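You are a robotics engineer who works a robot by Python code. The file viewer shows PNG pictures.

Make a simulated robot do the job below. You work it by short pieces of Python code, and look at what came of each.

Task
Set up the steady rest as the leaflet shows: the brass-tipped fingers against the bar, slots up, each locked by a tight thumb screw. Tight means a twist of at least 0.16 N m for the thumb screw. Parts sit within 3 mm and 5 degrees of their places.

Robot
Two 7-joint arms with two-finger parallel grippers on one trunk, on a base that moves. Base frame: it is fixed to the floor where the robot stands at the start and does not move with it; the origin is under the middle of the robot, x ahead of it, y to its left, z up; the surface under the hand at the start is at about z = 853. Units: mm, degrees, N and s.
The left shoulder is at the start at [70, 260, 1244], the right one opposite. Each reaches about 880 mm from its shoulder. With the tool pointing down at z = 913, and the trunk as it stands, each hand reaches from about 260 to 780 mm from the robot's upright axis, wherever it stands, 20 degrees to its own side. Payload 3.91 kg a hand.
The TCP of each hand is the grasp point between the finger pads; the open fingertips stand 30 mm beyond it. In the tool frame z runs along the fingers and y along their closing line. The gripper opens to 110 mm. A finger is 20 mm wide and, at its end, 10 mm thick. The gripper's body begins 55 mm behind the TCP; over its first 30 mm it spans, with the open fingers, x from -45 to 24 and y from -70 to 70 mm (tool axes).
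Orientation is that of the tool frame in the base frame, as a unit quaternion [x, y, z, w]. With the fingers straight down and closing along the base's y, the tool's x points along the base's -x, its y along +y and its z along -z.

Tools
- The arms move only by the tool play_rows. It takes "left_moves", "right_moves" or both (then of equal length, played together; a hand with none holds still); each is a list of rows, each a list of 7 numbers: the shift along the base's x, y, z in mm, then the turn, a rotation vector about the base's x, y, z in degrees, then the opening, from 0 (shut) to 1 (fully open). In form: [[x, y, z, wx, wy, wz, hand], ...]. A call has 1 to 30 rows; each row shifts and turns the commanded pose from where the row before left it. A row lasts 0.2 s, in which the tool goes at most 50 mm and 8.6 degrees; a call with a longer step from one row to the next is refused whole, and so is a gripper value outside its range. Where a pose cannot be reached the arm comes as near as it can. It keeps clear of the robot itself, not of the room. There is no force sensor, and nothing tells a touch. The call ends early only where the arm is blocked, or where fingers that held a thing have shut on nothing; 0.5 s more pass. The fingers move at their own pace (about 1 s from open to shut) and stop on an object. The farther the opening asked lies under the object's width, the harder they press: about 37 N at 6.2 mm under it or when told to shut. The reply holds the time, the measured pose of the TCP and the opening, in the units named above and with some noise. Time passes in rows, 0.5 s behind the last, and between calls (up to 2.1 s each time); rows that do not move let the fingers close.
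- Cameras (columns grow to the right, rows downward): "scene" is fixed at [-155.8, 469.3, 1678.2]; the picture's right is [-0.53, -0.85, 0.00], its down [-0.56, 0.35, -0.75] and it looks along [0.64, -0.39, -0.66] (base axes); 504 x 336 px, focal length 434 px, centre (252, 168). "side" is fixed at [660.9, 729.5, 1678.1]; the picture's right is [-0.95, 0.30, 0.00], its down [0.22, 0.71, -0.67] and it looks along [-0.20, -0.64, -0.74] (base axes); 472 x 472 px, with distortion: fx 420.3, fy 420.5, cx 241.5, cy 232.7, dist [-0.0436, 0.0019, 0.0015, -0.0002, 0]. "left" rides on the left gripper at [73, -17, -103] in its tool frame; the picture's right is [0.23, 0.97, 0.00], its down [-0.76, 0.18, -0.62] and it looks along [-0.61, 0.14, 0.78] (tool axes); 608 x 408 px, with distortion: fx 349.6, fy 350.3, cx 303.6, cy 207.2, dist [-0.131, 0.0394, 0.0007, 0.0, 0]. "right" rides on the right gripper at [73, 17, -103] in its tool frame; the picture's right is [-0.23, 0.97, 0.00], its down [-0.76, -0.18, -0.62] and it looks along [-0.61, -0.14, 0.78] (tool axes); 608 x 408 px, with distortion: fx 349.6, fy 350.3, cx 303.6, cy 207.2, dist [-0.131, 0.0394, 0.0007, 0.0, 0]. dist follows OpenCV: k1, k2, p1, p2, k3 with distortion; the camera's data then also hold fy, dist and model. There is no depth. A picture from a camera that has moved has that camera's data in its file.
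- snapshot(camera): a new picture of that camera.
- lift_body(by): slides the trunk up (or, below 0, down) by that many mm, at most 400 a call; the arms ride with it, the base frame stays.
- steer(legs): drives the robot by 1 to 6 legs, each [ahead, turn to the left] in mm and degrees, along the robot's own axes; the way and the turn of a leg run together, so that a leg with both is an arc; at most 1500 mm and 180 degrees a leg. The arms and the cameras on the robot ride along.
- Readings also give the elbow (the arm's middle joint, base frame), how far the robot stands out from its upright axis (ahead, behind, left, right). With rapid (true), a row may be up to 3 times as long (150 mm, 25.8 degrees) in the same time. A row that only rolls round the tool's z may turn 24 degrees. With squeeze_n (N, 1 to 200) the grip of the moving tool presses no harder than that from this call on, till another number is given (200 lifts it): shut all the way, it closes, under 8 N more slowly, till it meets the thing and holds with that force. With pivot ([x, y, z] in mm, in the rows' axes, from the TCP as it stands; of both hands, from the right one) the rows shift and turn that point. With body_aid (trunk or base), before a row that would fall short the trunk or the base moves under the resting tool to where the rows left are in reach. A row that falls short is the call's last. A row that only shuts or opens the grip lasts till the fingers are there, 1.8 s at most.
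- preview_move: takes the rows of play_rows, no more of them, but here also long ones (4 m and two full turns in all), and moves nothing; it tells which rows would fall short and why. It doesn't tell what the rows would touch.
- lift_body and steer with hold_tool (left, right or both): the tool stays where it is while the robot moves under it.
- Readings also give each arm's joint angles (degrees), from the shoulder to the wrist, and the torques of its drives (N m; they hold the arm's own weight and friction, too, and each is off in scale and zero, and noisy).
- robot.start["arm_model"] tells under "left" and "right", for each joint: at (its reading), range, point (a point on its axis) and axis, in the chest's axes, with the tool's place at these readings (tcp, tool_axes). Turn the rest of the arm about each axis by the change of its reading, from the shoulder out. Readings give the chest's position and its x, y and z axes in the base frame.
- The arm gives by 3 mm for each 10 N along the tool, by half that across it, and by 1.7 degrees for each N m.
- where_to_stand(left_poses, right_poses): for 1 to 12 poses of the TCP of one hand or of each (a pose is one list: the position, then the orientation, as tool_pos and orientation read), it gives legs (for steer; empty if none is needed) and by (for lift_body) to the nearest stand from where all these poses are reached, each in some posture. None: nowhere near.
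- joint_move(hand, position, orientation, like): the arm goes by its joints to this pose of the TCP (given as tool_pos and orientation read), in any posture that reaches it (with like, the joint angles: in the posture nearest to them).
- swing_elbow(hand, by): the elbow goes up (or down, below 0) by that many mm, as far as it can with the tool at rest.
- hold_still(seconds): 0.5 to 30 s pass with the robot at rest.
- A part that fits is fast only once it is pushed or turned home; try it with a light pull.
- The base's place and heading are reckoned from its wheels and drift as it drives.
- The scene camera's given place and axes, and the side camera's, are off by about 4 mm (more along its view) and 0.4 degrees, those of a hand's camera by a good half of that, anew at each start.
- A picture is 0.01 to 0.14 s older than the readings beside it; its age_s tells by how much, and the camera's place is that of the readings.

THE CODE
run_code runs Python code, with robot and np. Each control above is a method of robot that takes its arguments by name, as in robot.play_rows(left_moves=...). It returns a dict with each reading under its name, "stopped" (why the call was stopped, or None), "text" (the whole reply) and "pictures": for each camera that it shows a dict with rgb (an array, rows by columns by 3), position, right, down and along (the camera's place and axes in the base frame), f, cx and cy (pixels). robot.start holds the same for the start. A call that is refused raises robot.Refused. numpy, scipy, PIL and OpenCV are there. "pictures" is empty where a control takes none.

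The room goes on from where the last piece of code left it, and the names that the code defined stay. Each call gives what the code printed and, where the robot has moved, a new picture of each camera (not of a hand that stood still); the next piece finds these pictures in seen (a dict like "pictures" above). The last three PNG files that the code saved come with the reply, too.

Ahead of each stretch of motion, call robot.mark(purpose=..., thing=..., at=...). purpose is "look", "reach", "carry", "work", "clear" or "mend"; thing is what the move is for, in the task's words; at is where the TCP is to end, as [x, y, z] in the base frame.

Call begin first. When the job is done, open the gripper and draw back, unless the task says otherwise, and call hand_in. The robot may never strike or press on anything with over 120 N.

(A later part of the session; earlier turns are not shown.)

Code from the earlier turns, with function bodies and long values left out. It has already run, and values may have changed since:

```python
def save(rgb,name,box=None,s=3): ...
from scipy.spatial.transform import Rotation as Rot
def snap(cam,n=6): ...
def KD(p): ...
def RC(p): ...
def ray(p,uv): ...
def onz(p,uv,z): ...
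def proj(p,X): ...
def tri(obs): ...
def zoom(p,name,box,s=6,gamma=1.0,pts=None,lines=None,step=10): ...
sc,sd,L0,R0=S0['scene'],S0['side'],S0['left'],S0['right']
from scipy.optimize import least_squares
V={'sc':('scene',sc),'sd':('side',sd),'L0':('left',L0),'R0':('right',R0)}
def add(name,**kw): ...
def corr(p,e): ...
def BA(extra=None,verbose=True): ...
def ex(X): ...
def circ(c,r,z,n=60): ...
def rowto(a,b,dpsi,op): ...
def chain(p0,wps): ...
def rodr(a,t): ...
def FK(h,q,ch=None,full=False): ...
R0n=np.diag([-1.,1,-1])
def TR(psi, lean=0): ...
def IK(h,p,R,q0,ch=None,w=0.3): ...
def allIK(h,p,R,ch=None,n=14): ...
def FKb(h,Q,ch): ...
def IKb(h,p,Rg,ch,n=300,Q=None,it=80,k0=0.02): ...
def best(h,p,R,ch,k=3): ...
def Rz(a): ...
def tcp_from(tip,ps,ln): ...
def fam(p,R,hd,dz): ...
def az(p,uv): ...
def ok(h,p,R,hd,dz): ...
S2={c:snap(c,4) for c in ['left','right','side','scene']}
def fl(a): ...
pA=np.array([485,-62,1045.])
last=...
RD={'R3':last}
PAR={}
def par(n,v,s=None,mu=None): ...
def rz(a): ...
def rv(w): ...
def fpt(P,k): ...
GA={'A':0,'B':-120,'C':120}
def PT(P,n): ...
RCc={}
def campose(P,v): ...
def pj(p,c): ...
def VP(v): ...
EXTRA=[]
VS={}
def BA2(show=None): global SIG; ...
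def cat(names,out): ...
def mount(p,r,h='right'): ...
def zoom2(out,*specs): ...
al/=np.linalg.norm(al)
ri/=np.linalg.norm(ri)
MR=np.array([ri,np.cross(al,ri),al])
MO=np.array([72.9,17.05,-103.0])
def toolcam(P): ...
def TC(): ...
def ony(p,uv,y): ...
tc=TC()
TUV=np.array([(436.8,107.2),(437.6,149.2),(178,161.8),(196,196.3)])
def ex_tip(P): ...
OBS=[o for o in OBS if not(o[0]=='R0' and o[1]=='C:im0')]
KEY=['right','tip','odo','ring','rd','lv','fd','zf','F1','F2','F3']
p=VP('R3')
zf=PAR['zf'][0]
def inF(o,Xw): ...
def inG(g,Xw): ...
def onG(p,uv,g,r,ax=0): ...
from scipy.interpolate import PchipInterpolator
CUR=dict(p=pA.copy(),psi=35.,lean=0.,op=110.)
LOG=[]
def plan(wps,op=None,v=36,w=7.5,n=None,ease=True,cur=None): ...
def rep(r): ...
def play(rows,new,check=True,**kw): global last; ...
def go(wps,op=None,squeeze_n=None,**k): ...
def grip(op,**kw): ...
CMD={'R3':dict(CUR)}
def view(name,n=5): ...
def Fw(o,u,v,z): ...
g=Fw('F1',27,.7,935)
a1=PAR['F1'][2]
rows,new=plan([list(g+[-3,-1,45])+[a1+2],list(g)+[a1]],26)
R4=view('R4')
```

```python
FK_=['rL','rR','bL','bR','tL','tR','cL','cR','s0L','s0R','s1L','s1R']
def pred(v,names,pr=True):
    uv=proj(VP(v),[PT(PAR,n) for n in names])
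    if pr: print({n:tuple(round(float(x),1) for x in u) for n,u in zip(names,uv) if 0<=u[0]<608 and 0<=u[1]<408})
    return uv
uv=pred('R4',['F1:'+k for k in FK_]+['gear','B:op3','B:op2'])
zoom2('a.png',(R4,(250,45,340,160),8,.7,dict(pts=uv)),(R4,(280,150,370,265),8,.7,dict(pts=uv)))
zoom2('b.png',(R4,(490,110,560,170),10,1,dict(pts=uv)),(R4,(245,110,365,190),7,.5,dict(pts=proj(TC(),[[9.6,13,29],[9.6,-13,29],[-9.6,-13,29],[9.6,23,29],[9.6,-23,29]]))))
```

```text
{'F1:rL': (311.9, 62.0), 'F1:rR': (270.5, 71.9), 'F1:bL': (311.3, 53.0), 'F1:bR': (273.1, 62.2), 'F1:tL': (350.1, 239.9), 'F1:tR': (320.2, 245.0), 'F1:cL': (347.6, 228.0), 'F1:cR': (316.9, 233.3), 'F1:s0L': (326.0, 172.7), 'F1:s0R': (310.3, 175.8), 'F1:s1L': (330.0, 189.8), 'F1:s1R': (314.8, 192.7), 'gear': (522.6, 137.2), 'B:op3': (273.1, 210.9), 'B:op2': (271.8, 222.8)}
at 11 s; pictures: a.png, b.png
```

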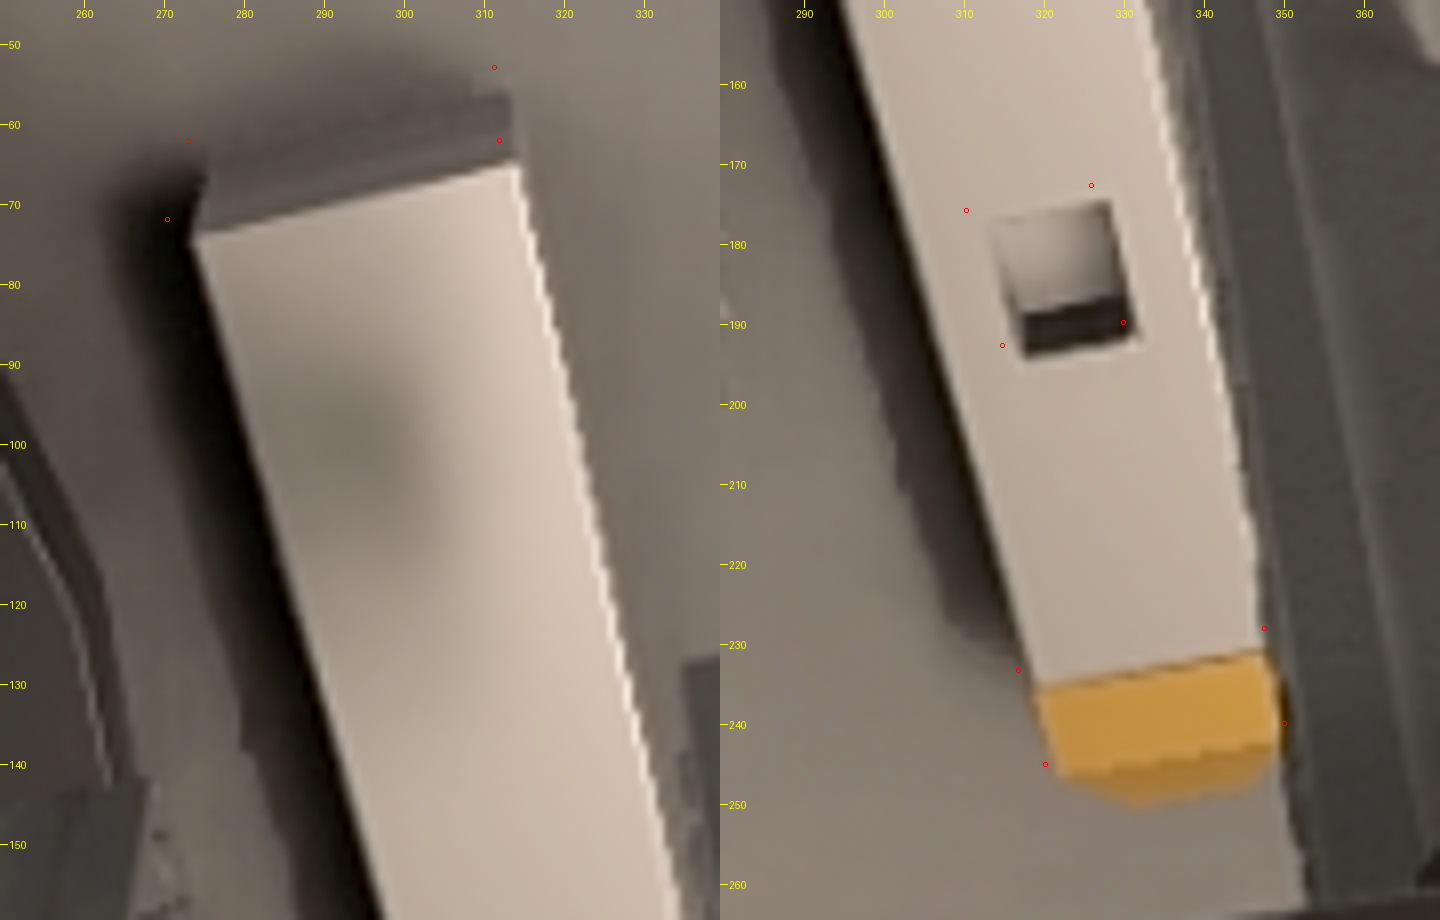

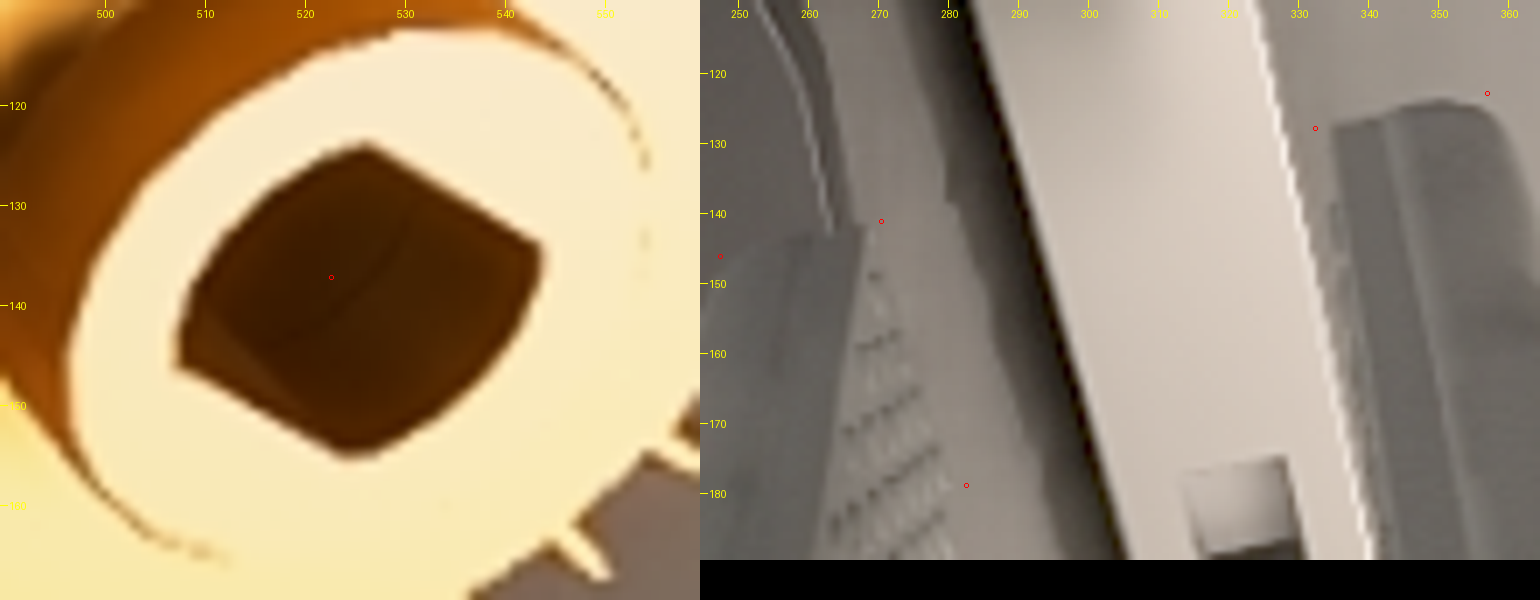

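```python
def addv(v,d):
    for n,uv in d.items(): OBS.append((v,n,np.array(uv,float)))
addv('R4',{'F1:rL':(314.3,64.8),'F1:rR':(273.5,74.3),'F1:bL':(313.3,56),'F1:tR':(321.8,246.7),'F1:cR':(318.7,235.3),'F1:cL':(349,230.4),'F1:s0L':(328.3,174.5),'F1:s0R':(312.8,177.2),'F1:s1L':(332.2,191.7),'F1:s1R':(317.2,194.5),'gear':(525.3,139.8)})
par('tip',[9.7,1.0,29.5],[.5,1.5,.8])
TUV=np.array([(436.8,107.2),(437.6,149.2),(178,161.8),(196,196.3),(334.6,127.4),(268,141.5)])
TS=np.array([[1,1,1],[-1,1,1],[1,-1,1],[-1,-1,1],[1,1,1],[1,-1,1]]); TO=np.array([55,55,55,55,13,13.])
def ex_tip(P):
    o,R=toolcam(P); Xs=(P['tip']+np.outer(TO,[0,1,0]))*TS
    return (pj(R0,(Xs-o)@R.T)-TUV)/.35
EXTRA[:]=[ex_tip]
# the commanded pose is a second measure of where the camera was
def cmdcam(c):
    R=TR(c['psi'],c['lean']); return c['p']+R@MO,MR@R.T
for v in ['R3','R4']:
    o,R=cmdcam(CMD[v]); print(v,V[v][1]['position']-o,np.degrees(Rot.from_matrix(RC(V[v][1]).T@R).as_rotvec()))
BA2(KEY+['vR3','vR4'])
def tcp_est(v):
    o,R=campose(PAR,v); to,tR=toolcam(PAR); Rt=R.T@tR; return o-Rt@to,Rt
pe,Re=tcp_est('R4'); print(pe-CUR['p'],inF('F1',pe+Re[:,2]*80))
print([inF('F1',onz(VP('R4'),uv,860)) for uv in [(259,116),(263,140),(243,70)]])
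```

```text
R3 [ 0.5  -0.85 -0.4 ] [0.33 0.16 0.11]
R4 [-0.58  0.19 -0.7 ] [ 0.02 -0.04 -0.04]
chi2 231 dof 318
  out L1 A:om3 [-0.81 -0.35]
  out R3 B:op1 [-0.32  0.99]
right [-0.83 -0.67 -0.09 -0.21  0.12  0.01] +- [0.2  0.49 0.68 0.08 0.07 0.05]
tip [ 9.84  1.23 29.47] +- [0.08 0.14 0.71]
odo [ 0.08 -0.98  0.37] +- [0.68 0.96 0.07]
ring [ 559.6  -160.23  934.95  201.  ] +- [0.55 0.44 0.99 0.09]
rd [ 81.98  63.47 104.37  20.45  12.95] +- [0.17 0.14 0.2  0.06 0.24]
lv [ 9.48 27.13 36.44] +- [0.23 0.49 0.38]
fd [ 10.01  15.99 117.08 106.47  61.72  74.12   4.52] +- [0.06 0.58 0.29 0.32 0.22 0.24 0.08]
zf [869.79] +- [1.04]
F1 [491.19 -52.89  20.89] +- [0.48 0.42 0.09]
F2 [461.9  317.79 -64.33] +- [0.73 0.87 0.18]
F3 [288.26 244.86  20.91] +- [0.71 0.92 0.32]
vR3 [ 0.38  0.7   0.25  0.03  0.   -0.01] +- [0.4  0.41 0.39 0.05 0.05 0.05]
vR4 [-0.37 -0.82 -0.12 -0.03  0.03 -0.  ] +- [0.41 0.41 0.44 0.06 0.06 0.05]
[-0.92 -0.7  -0.8 ] [ 26.84  -0.28 854.2 ]
[array([ 22.64, -25.28, 860.  ]), array([ 37.02, -27.42, 860.  ]), array([ -3.09, -25.73, 860.  ])]
at 11 s; pictures: none, as the robot has not moved
```

```python
g=CUR['p']+rz(a1)@np.array([0.5,0.4,0]); g[2]=886.6
robot.mark(purpose='reach',thing='first brass-tipped finger',at=fl(g))
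go([list(g)+[a1]],v=20)
grip(0)
R5=view('R5')
def Gw(gd,r,t,z): return PAR['ring'][:3]+rz(PAR['ring'][3]+GA[gd])@np.array([r,t,z])
robot.mark(purpose='carry',thing='first brass-tipped finger',at=fl(Gw('A',122,0,6)))
go([list(g+[-1,0,22])+[a1],list(Fw('F1',-15,0,950))+[a1+2]],v=25)
R6=view('R6')
zoom2('a.png',(R5,(240,60,380,290),5,.7,{}),(R6,(240,60,380,290),5,.7,{}))
```

```text
t 12.4 cmd [517.58 -42.31 886.6 ] 20.9 err [-1.18 -0.99 -2.2 ] [-0.11 -0.02  0.05] open 26.0 chest z 1409.6 stop None
   q [68.6, 43.4, -115.0, 100.4, -52.7, -21.9, 155.7] tq [17.95, 5.06, 5.54, 2.01, 0.08, 0.08, -0.08]
t 13.0 cmd [517.58 -42.31 886.6 ] 20.9 err [-0.78 -1.49 -2.  ] [-0.11 -0.02  0.05] open 19.7 chest z 1409.6 stop None
   q [68.6, 43.4, -115.0, 100.4, -52.7, -21.9, 155.6] tq [17.24, 4.12, 5.29, 1.96, 0.38, 0.15, -0.06]
t 14.4 cmd [477.18 -58.24 950.  ] 22.9 err [-0.38 -0.86 -2.1 ] [-0.14  0.09  0.14] open 19.7 chest z 1409.3 stop None
   q [74.4, 47.3, -114.9, 118.0, -61.5, -25.6, 166.9] tq [17.51, 3.43, 6.19, 1.68, 0.11, 0.03, -0.09]
at 14 s; pictures: scene, right, side, a.png
```

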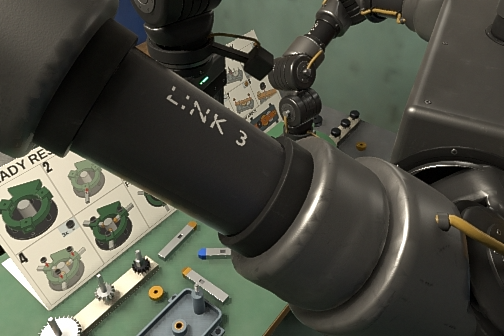

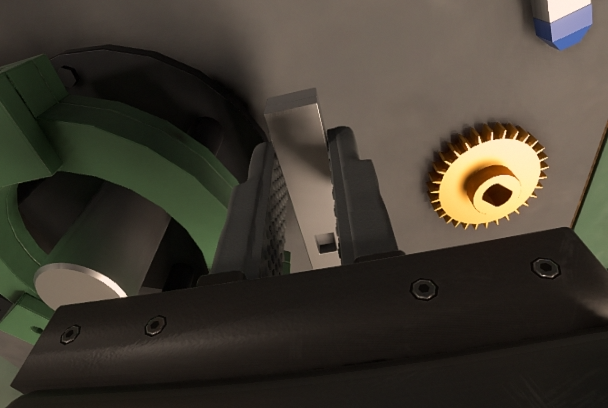

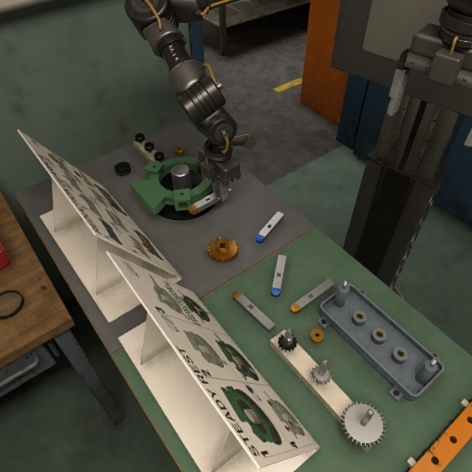

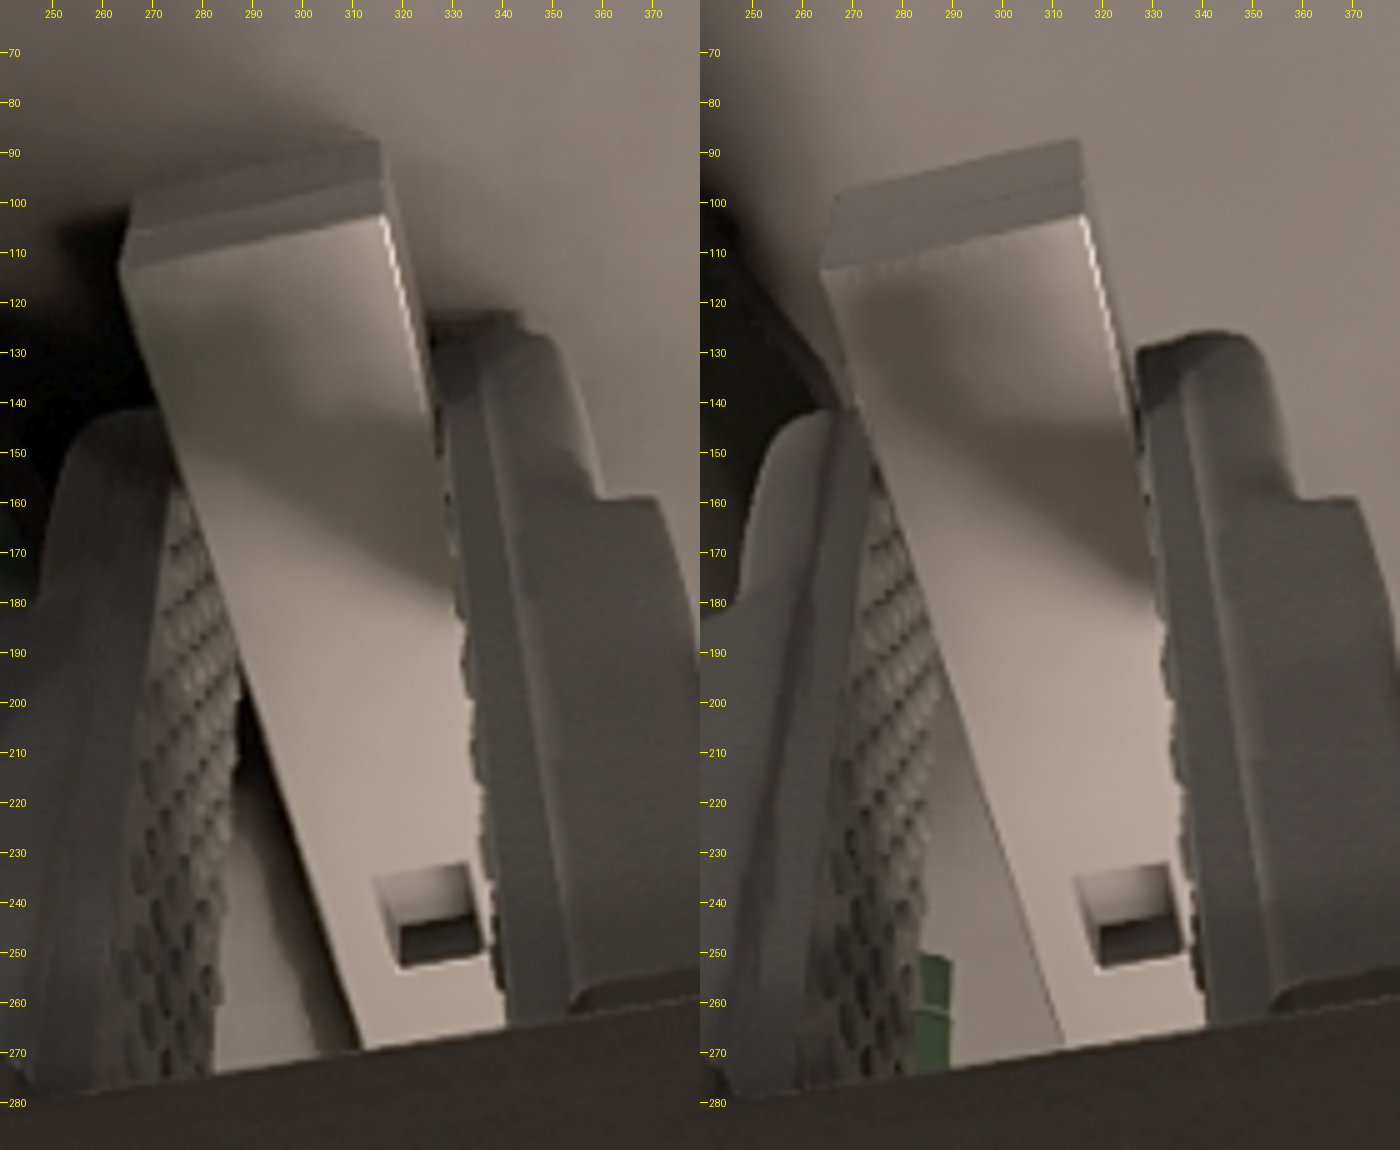

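```python
zt=PAR['ring'][2]; aA=PAR['ring'][3]-180
for dp in [0,5,10,15]:
    rows,new=plan([list(Gw('A',110,-112,980-zt))+[aA+3+dp],list(Gw('A',183,-68,985-zt))+[aA+dp]],v=33)
    t=robot.preview_move(right_moves=rows)['text']; print(dp,t)
    if 'short' not in t: break
play(rows,new)
R7=view('R7')
uv=pred('R7',['A:h','A:op0','A:om0','A:ip0','A:im0','A:op3','A:om3','nut1'])
```

```text
0 right hand would fall short: row 2, 3, 4, 6 (row 2: joint 5, 7 at its end (1 is at the shoulder); short by 8.0 mm and 0.0 degrees; another posture of the arm reaches the last pose; with body_aid the robot looks for a place from which the rows are in reach)
5 every row is in reach
t 16.5 cmd [ 364.39 -162.35  985.  ] 26.0 err [ 0.71 -0.15  0.6 ] [0.17 0.27 0.35] open 19.7 chest z 1407.7 stop None
   q [85.5, 49.7, -147.8, 143.7, -44.7, -47.1, 171.9] tq [12.55, 2.86, 2.24, 5.72, 0.1, -0.03, -0.05]
{'A:h': (223.6, 281.3), 'A:op0': (183.6, 261.3), 'A:om0': (244.8, 255.5), 'A:ip0': (203.7, 300.2), 'A:im0': (259.0, 295.9), 'A:op3': (196.5, 224.4), 'A:om3': (251.2, 218.3), 'nut1': (46.6, 230.5)}
at 17 s; pictures: scene, right, side
```

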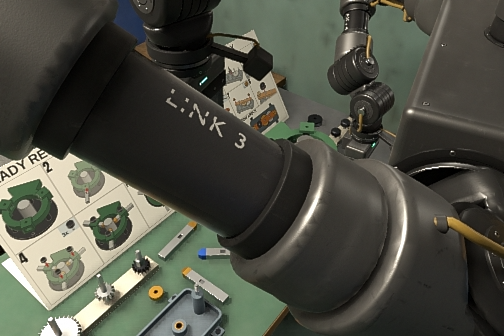

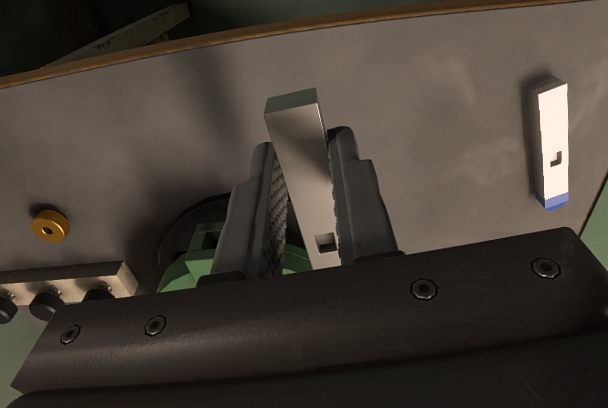

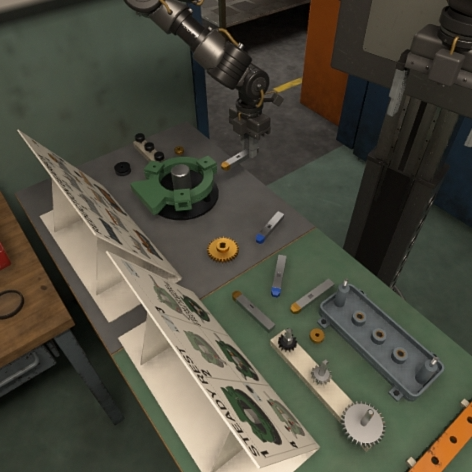

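```python
uv=pred('R7',['A:h','A:op0','A:op1','A:op2','A:om0','A:op3','A:om3','nut1','s1','s2'])
uv6=pred('R6',['A:om0','A:im0','A:om3','A:im1','A:om2','gear','C:h','C:im0','C:ip0','A:bar'])
zoom2('a.png',(R7,(165,205,235,285),10,.5,dict(pts=uv)),(R7,(15,200,85,280),10,.6,dict(pts=uv)))
zoom2('b.png',(R6,(0,45,100,190),7,.5,dict(pts=uv6)),(R6,(465,160,535,230),10,1,dict(pts=uv6)))
print(robot.preview_move(right_moves=plan([list(Gw('A',212,-20,15))+[aA],list(Gw('A',210,0,-4))+[aA],list(Gw('A',121,0,-4))+[aA]],v=25)[0])['text'])
print(last['right_elbow'])
```

```text
{'A:h': (223.6, 281.3), 'A:op0': (183.6, 261.3), 'A:op1': (187.2, 250.8), 'A:op2': (193.5, 233.0), 'A:om0': (244.8, 255.5), 'A:op3': (196.5, 224.4), 'A:om3': (251.2, 218.3), 'nut1': (46.6, 230.5), 's1': (95.8, 309.3), 's2': (43.4, 311.6)}
{'A:im0': (53.3, 175.5), 'A:om3': (47.6, 54.8), 'A:im1': (65.1, 163.7), 'A:om2': (34.7, 60.8), 'gear': (498.4, 195.9), 'C:h': (38.9, 330.5), 'C:im0': (17.9, 305.0), 'C:ip0': (78.9, 335.1), 'A:bar': (82.5, 298.7)}
every row is in reach
[565.0, -270.6, 1363.8]
at 17 s; pictures: scene, side, a.png, b.png
```

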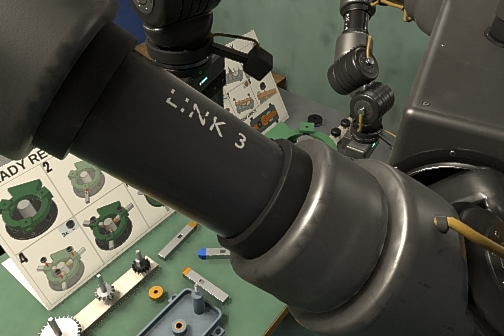

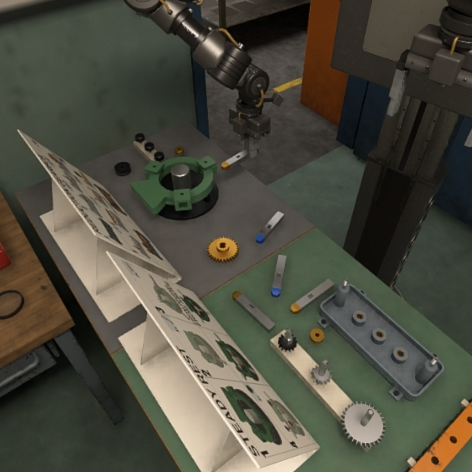

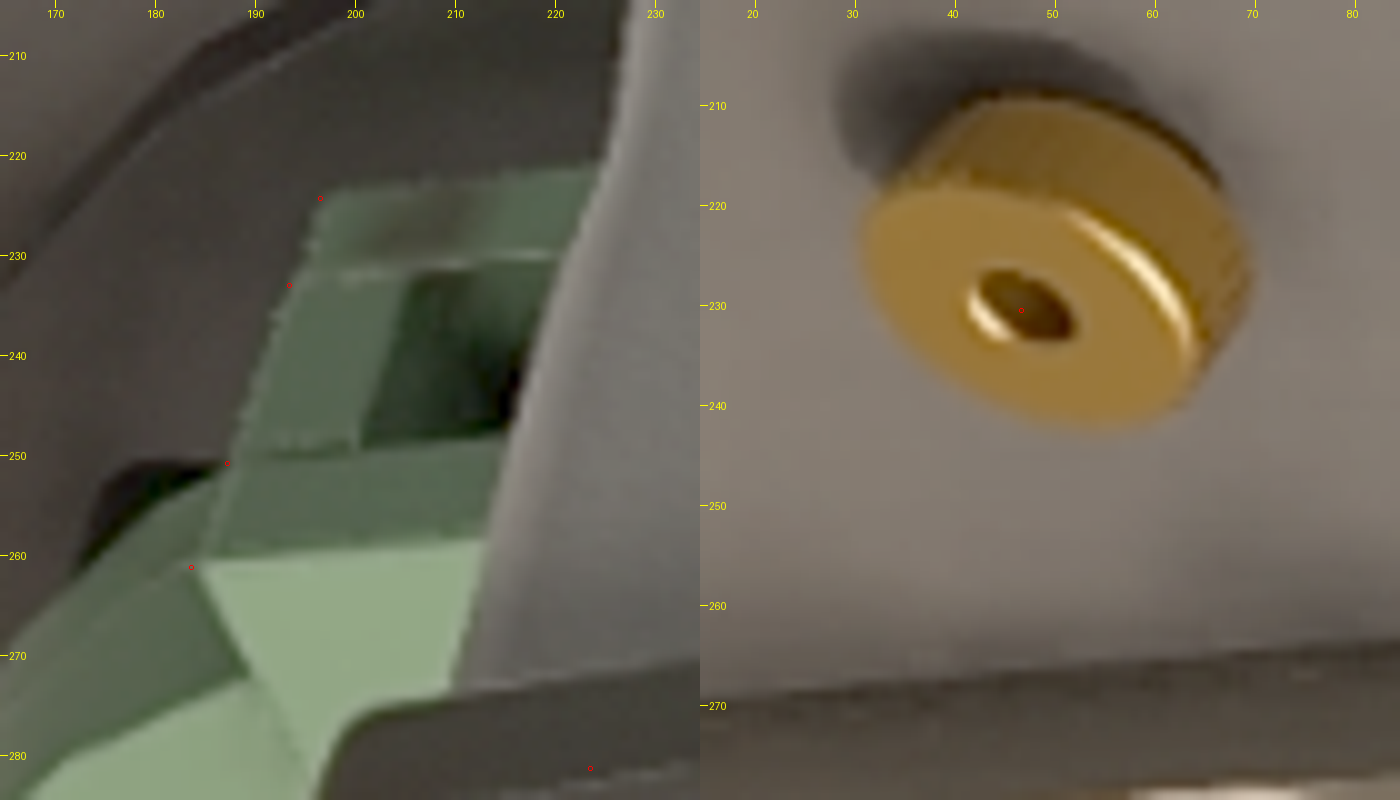

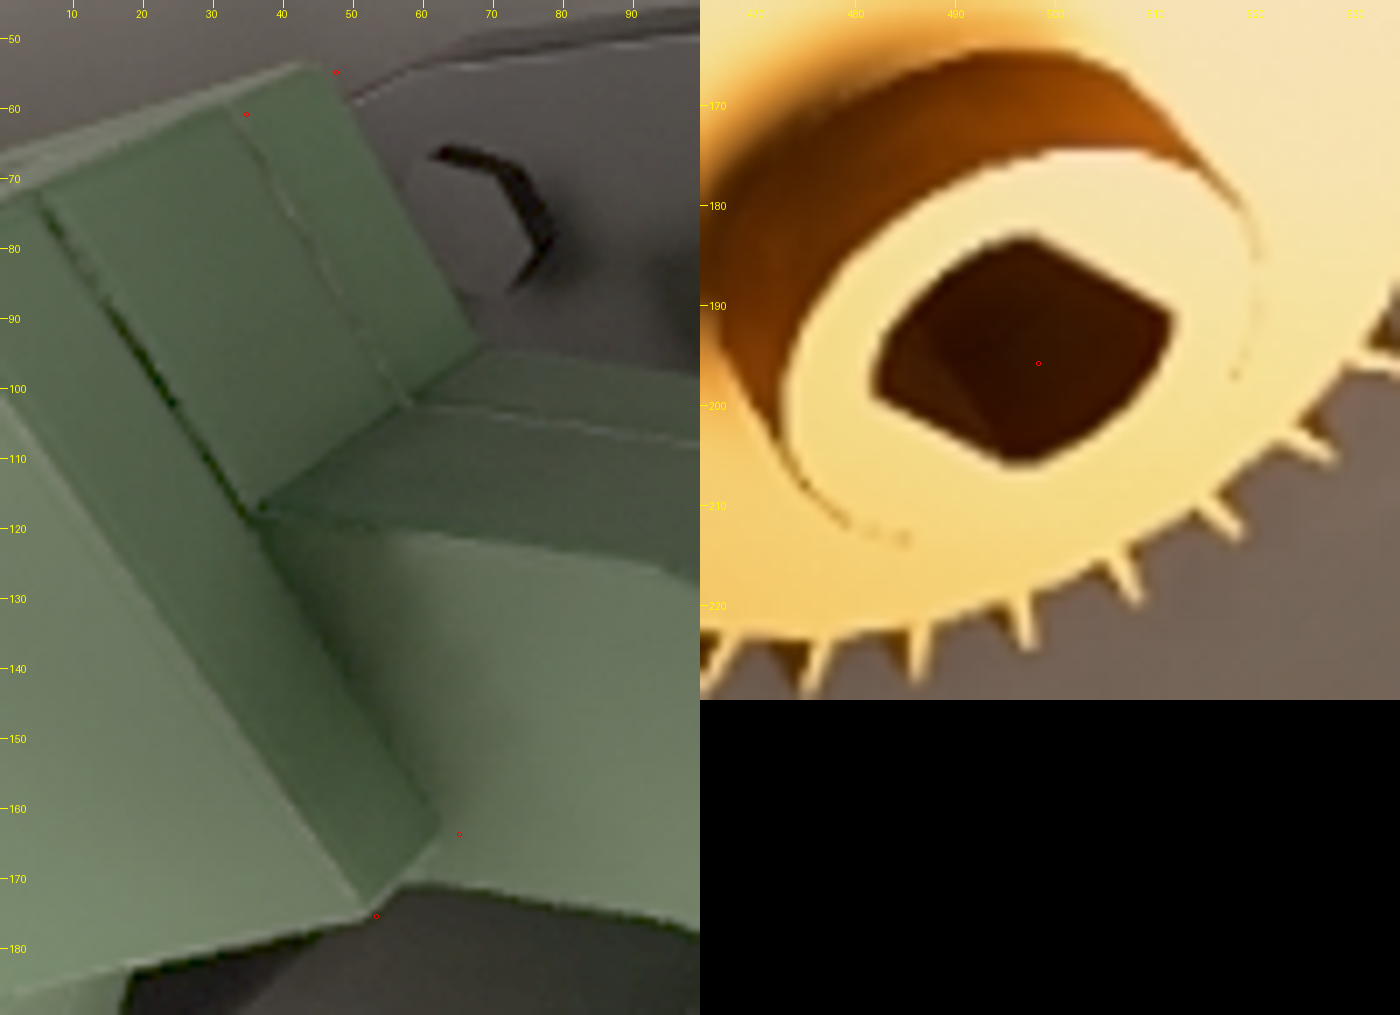

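```python
def fuse(v):
    p=V[v][1]
    if 'pos0' not in p: p['pos0']=np.array(p['position'])
    Rt=RC(p).T@MR; o2=np.array(RD[v]['right_tool_pos'])+Rt@MO
    p['position']=(p['pos0']+o2)/2; VS[v]=[.42,.42,.42,.06,.06,.06]
    if 'v'+v in PAR: par('v'+v,np.zeros(6),VS[v])
    return p['pos0']-o2
for v in ['R3','R4','R5','R6','R7']: print(v,fuse(v))
_view=view
def view(name,n=5):
    p=_view(name,n); fuse(name); return p
addv('R7',{'A:op0':(184.2,260.6),'A:op3':(196.8,223.5),'A:op1':(187.8,250.2),'A:op2':(194,232.3),'nut1':(46.7,230.2)})
addv('R6',{'A:om3':(44.3,53),'A:om2':(32,59),'A:om1':(4.6,72),'A:im0':(52,174.5),'A:im1':(63,162.5),'gear':(496.6,194.5)})
BA2(KEY+['vR3','vR4','vR6','vR7'])
def inhand(obs,x0,pri=(20,1,20,.3,.5,.5)):
    tc=TC(); x0=np.array(x0,float); B=x0[6:].reshape(3,3) if len(x0)>6 else R0n; x0=x0[:6]
    def f(x):
        R=rv(x[3:])@B
        return np.r_[((proj(tc,[x[:3]+R@fpt(PAR,k) for k in obs])-np.array(list(obs.values())))/.3).ravel(),(x-x0)/pri]
    s=least_squares(f,x0); print('inhand',s.x,np.sqrt(np.diag(np.linalg.inv(s.jac.T@s.jac))),'res',s.fun[:-6]*.3)
    return s.x[:3],rv(s.x[3:])@B
zoom2('a.png',(R7,(255,80,325,125),10,.6),(R7,(300,220,345,265),10,.6))
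ob5={'rL':(316.6,102.3),'rR':(263.3,113.2),'bL':(315.3,87.2),'s0L':(333.2,231.8),'s0R':(314,234.5),'s1L':(336.6,250.3),'s1R':(319.2,253.3)}
H=inhand(ob5,[27,0,14.8,0,0,0],(20,1,20,.15,.15,.3))
print('R5 tcp',tcp_est('R5')[0],RD['R5']['right_tool_pos'])
```

```text
R3 [-0.05 -0.62 -0.43]
R4 [-1.03 -0.09  0.36]
R5 [0.42 2.5  2.37]
R6 [-1.32  0.36  0.79]
R7 [ 0.01  1.77 -0.05]
chi2 270 dof 340
  out L1 A:om3 [-0.94 -0.36]
  out R3 B:op1 [-0.23  0.9 ]
right [-1.04 -0.97 -0.11 -0.1   0.05 -0.01] +- [0.19 0.48 0.68 0.07 0.06 0.05]
tip [ 9.85  1.22 29.5 ] +- [0.08 0.14 0.71]
odo [-0.15 -1.26  0.34] +- [0.61 0.84 0.06]
ring [ 559.98 -160.53  934.5   200.98] +- [0.44 0.29 0.88 0.08]
rd [ 82.13  63.55 104.61  20.49  13.  ] +- [0.15 0.12 0.16 0.06 0.23]
lv [ 9.6  26.98 36.07] +- [0.14 0.19 0.2 ]
fd [ 10.02  15.84 117.27 106.63  61.78  74.21   4.52] +- [0.05 0.57 0.27 0.3  0.21 0.23 0.08]
zf [869.39] +- [0.95]
F1 [491.55 -52.96  20.89] +- [0.38 0.28 0.09]
F2 [462.22 318.28 -64.34] +- [0.66 0.78 0.18]
F3 [288.28 245.26  20.9 ] +- [0.63 0.86 0.31]
vR3 [ 0.39  0.22  0.01 -0.01  0.01 -0.03] +- [0.28 0.28 0.28 0.05 0.05 0.04]
vR4 [-0.5  -0.85 -0.34 -0.07  0.04 -0.01] +- [0.28 0.28 0.31 0.06 0.05 0.05]
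vR6 [-0.11  0.48  0.39  0.09 -0.02  0.04] +- [0.27 0.29 0.27 0.05 0.06 0.05]
vR7 [ 0.21  0.13  0.03  0.01 -0.02  0.01] +- [0.36 0.31 0.35 0.06 0.05 0.05]
inhand [27.34  0.08 16.39  0.   -0.22  0.09] [0.14 0.07 0.3  0.14 0.13 0.08] res [ 0.39 -0.34 -0.53  0.89  0.46 -0.22 -0.38 -0.37 -0.44  0.23  0.73 -0.17 -0.27 -0.14]
R5 tcp [517.01 -42.55 885.79] [516.8, -43.8, 884.6]
at 17 s; pictures: a.png
```

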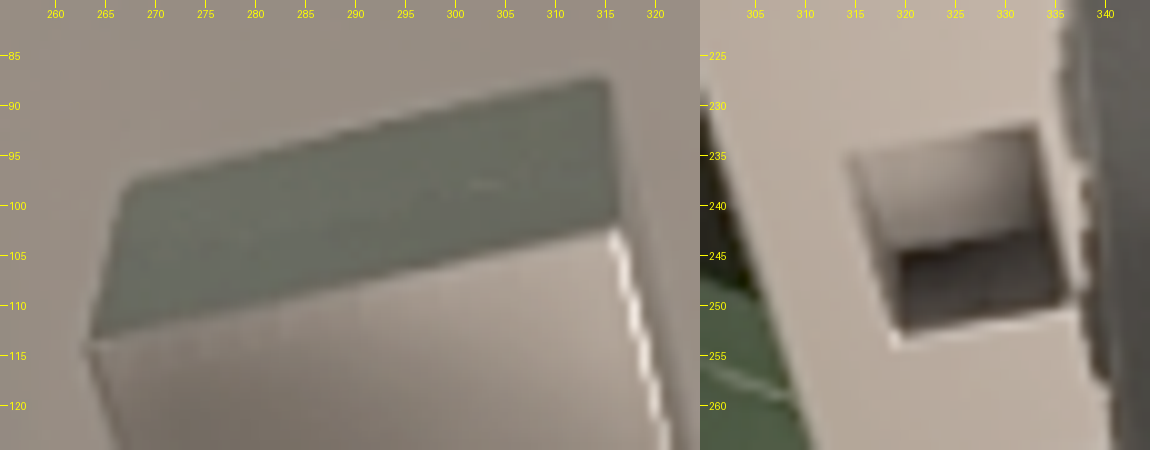

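```python
aA=PAR['ring'][3]-180
go([list(Gw('A',211,-22,20))+[aA+1],list(Gw('A',207,0,6.4))+[aA]],v=25)
R8=view('R8')
uv=pred('R8',['A:op3','A:om3','A:om2','A:op2','nut1'])
print(inG('A',tcp_est('R8')[0]))
s8=snap('side',6); zoom(s8,'a.png',(185,110,265,190),12,.7,step=5)
```

```text
t 18.1 cmd [ 366.7  -234.64  940.9 ] 21.0 err [-1.4  -0.16  0.1 ] [ 0.11  0.02 -0.24] open 19.7 chest z 1410.0 stop None
   q [61.8, 74.3, -127.1, 134.9, -38.1, -46.1, 142.5] tq [7.48, 7.53, 2.24, 5.07, 0.1, 0.03, -0.05]
{'A:op3': (311.3, 286.2), 'A:om3': (374.0, 276.2), 'A:om2': (376.3, 287.5), 'A:op2': (311.6, 297.5), 'nut1': (130.7, 293.0)}
[207.97   0.03   7.12]
at 18 s; pictures: scene, right, side, a.png
```

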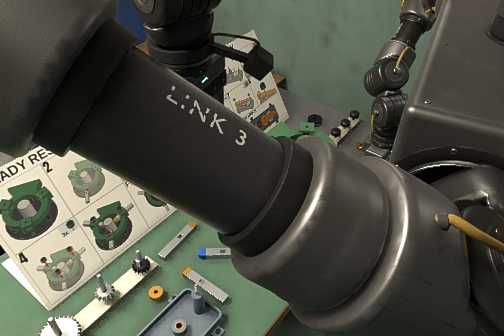

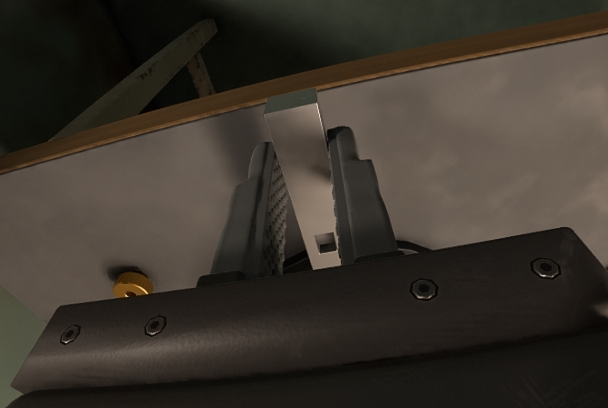

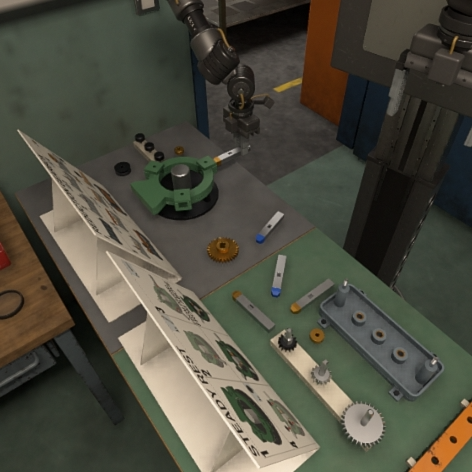

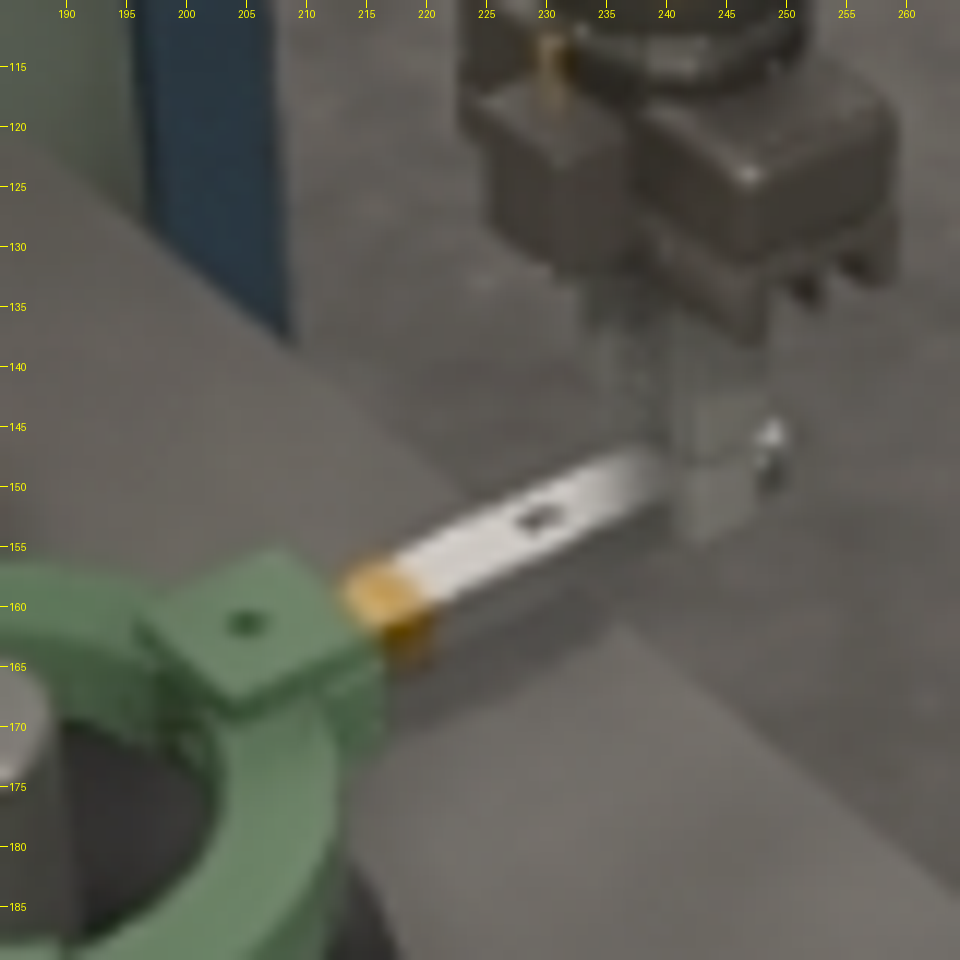

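```python
robot.mark(purpose='work',thing='first brass-tipped finger',at=fl(Gw('A',122,0,6)))
go([list(Gw('A',198,0,6.0))+[aA],list(Gw('A',180,0,6.0))+[aA]],v=6)
e=inG('A',last['right_tool_pos']); print(e)
if e[0]<183:
    go([list(Gw('A',134,0,6.0))+[aA]],v=10)
R9=view('R9')
uv=pred('R9',['A:op3','A:om3','A:om2','A:op2','A:om0','A:op0','nut1'])
print(inG('A',tcp_est('R9')[0]))
zoom(R9,'a.png',(240,75,400,290),6,.6,pts=uv)
```

```text
t 19.6 cmd [ 391.91 -224.97  940.5 ] 21.0 err [-1.41 -0.33 -0.1 ] [-0.11 -0.02  0.11] open 19.7 chest z 1409.5 stop None
   q [61.5, 73.7, -120.8, 132.7, -44.6, -42.1, 145.5] tq [8.22, 8.43, 3.5, 4.07, -0.01, -0.01, -0.04]
[181.43  -0.2    5.9 ]
t 21.1 cmd [ 434.86 -208.5   940.5 ] 21.0 err [ 0.14  0.3  -0.9 ] [ 0.04 -0.23 -0.11] open 19.7 chest z 1409.5 stop None
   q [65.5, 71.8, -117.7, 127.4, -49.4, -35.0, 146.9] tq [10.06, 7.11, 3.98, 3.18, 0.12, 0.19, 0.02]
{'A:op3': (280.2, 198.2), 'A:om3': (358.8, 183.3), 'A:om2': (361.1, 194.0), 'A:op2': (279.2, 209.2), 'A:om0': (369.2, 231.9), 'A:op0': (275.8, 247.8), 'nut1': (75.2, 227.1)}
[133.73  -0.09   6.13]
at 21 s; pictures: scene, right, side, a.png
```

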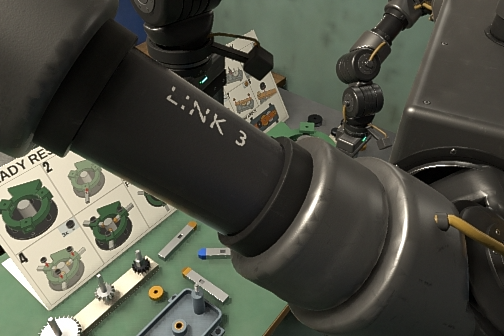

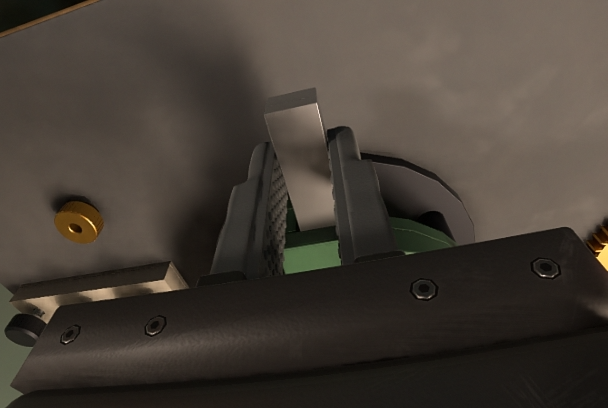

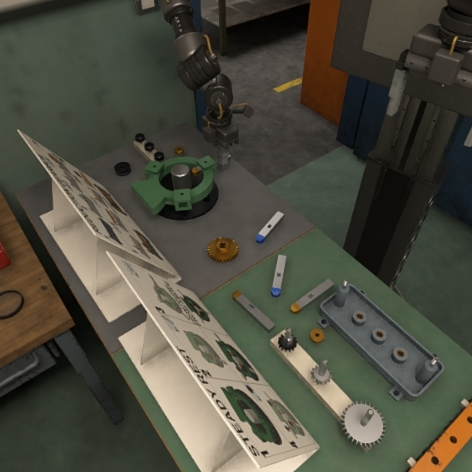

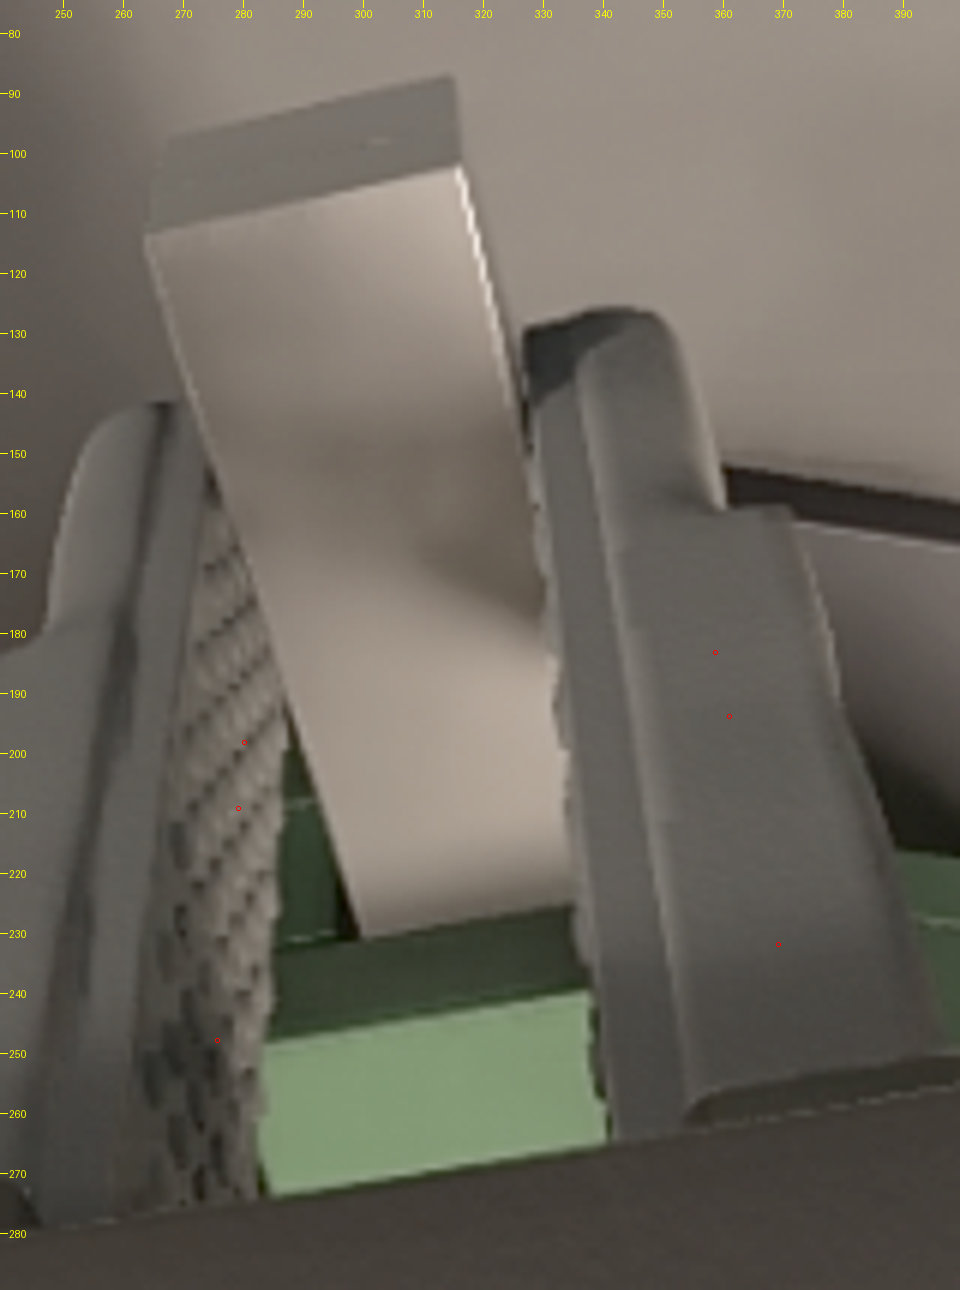

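```python
def edge_v(p,u,v0,v1,w=4):
    g=p['rgb'][v0:v1,u-w:u+w+1].astype(float).mean(2); out=[]
    for j in range(g.shape[1]):
        d=np.abs(np.diff(g[:,j])); i=np.argmax(d); a=max(i-2,0); b=min(i+3,len(d)); out.append(v0+.5+(d[a:b]*np.arange(a,b)).sum()/d[a:b].sum())
    return float(np.mean(out))
v=edge_v(R9,310,235,255); print(v,104.6-onz(TC(),(310,v),6.1)[0])
go([list(Gw('A',120.3,0,6.0))+[aA]],v=4)
R10=view('R10')
v=edge_v(R10,310,215,240); print(v,104.6-onz(TC(),(310,v),6.1)[0],inG('A',tcp_est('R10')[0]))
s8=snap('side',8); zoom2('a.png',(s8,(165,140,235,200),10,.7),(R10,(240,75,360,290),4,.6,{}))
```

```text
244.17070527055634 134.93880863671632
t 22.4 cmd [ 447.65 -203.6   940.5 ] 21.0 err [-2.25 -0.8  -0.9 ] [-0.02  0.11 -0.11] open 19.7 chest z 1407.5 stop None
   q [66.4, 71.3, -116.9, 125.7, -50.4, -32.8, 146.5] tq [11.76, 7.31, 5.51, 1.65, 0.2, -0.46, 0.0]
222.89445851106498 123.04968746820808 [122.05   0.08   6.3 ]
at 22 s; pictures: scene, right, side, a.png
```

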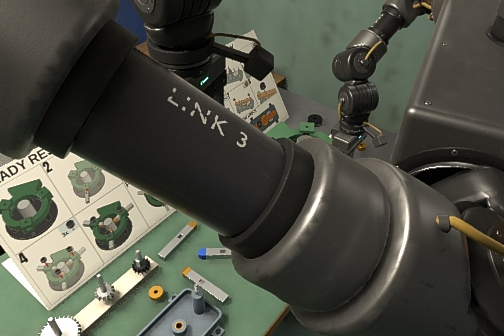

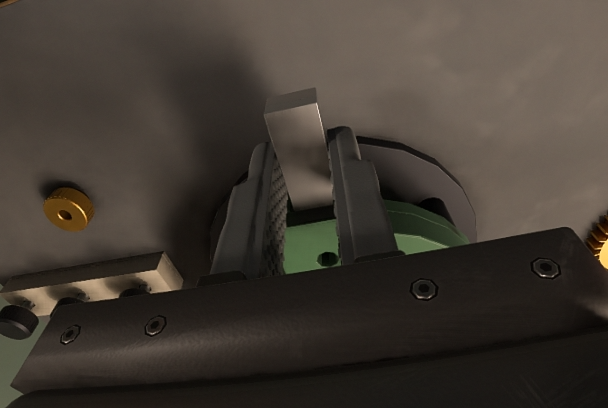

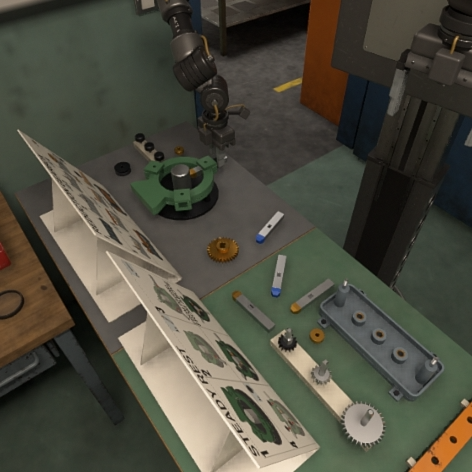

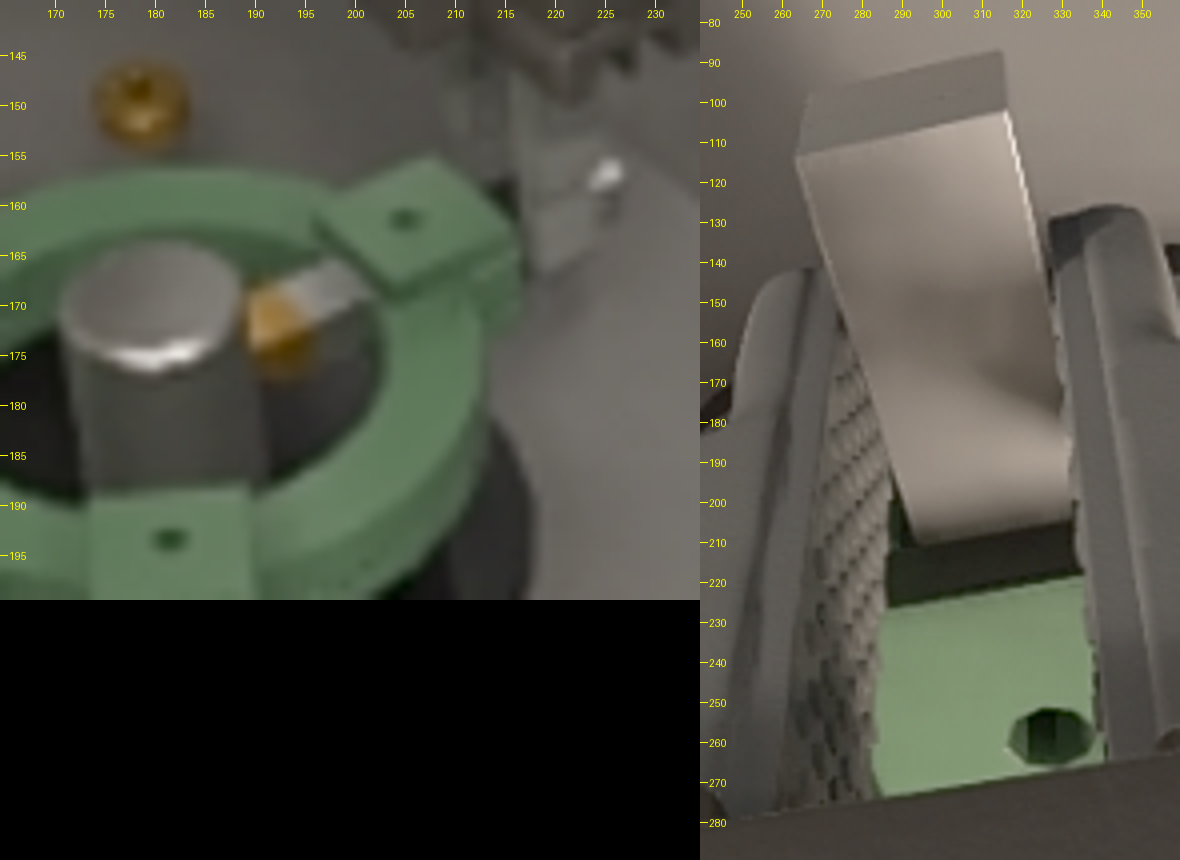

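```python
def onx(p,uv,x):
    o,d=ray(p,uv); return o+d*(x-o[0])/d[0]
tc=TC()
print([onx(tc,uv,10)-[0,9.85,0] for uv in [(351,130),(360,159),(371,159),(389,215),(398,250),(403,253)]],onx(tc,(310,270),24))
print('post',inF('F3',PAR['post']),'tray',inF('F3',tri([(VP('L0'),(458,52)),(VP('sd'),(320.3,306)),(VP('sc'),(187,288.5))])[0]))
print([inF('F3',onz(VP('L0'),uv,880)) for uv in [(454.5,44),(458,10)]],[inF('F3',onz(VP('L2'),uv,880)) for uv in [(250.5,50),(268,2)]])
a3=PAR['F3'][2]; LN=-25
g3,_=tcp_from(Fw('F3',26,0,860),a3+180,LN); pre3=g3+rz(a3)@np.array([-15,0,65])
aB=PAR['ring'][3]-120
c=dict(CUR); c['op']=30
w1=[list(Gw('A',121,0,42))+[aA],[430,-150,1000,45],[375,60,1005,130,-8]]
w2=[list(pre3)+[a3+180,LN]]
bp,_=tcp_from(Gw('B',208,0,-20),aB,LN); bf,_=tcp_from(Gw('B',122,0,-20),aB,LN)
rows,new=plan(w1+w2+[list(g3)+[a3+180,LN],list(pre3)+[a3+180,LN],[430,130,975,140,LN],list(bp)+[aB,LN],list(bf)+[aB,LN]],cur=c,n=30,ease=False)
print(robot.preview_move(right_moves=rows)['text'])
```

```text
[array([10.  , 10.59, 23.95]), array([10.  , 11.21,  1.24]), array([10.  , 14.81, -0.1 ]), array([ 10.  ,  15.19, -29.89]), array([ 10. ,  14.9, -43.1]), array([ 10.  ,  15.86, -44.34])] [ 24.     5.75 -57.52]
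post [ 28.19  50.6  955.4 ] tray [ 75.25  36.55 880.52]
[array([ 67.1 ,  31.72, 880.  ]), array([ 31.06,  32.11, 880.  ])] [array([ 67.88,  32.36, 880.  ]), array([ -8.48,  30.2 , 880.  ])]
every row is in reach
at 22 s; pictures: scene, side
```

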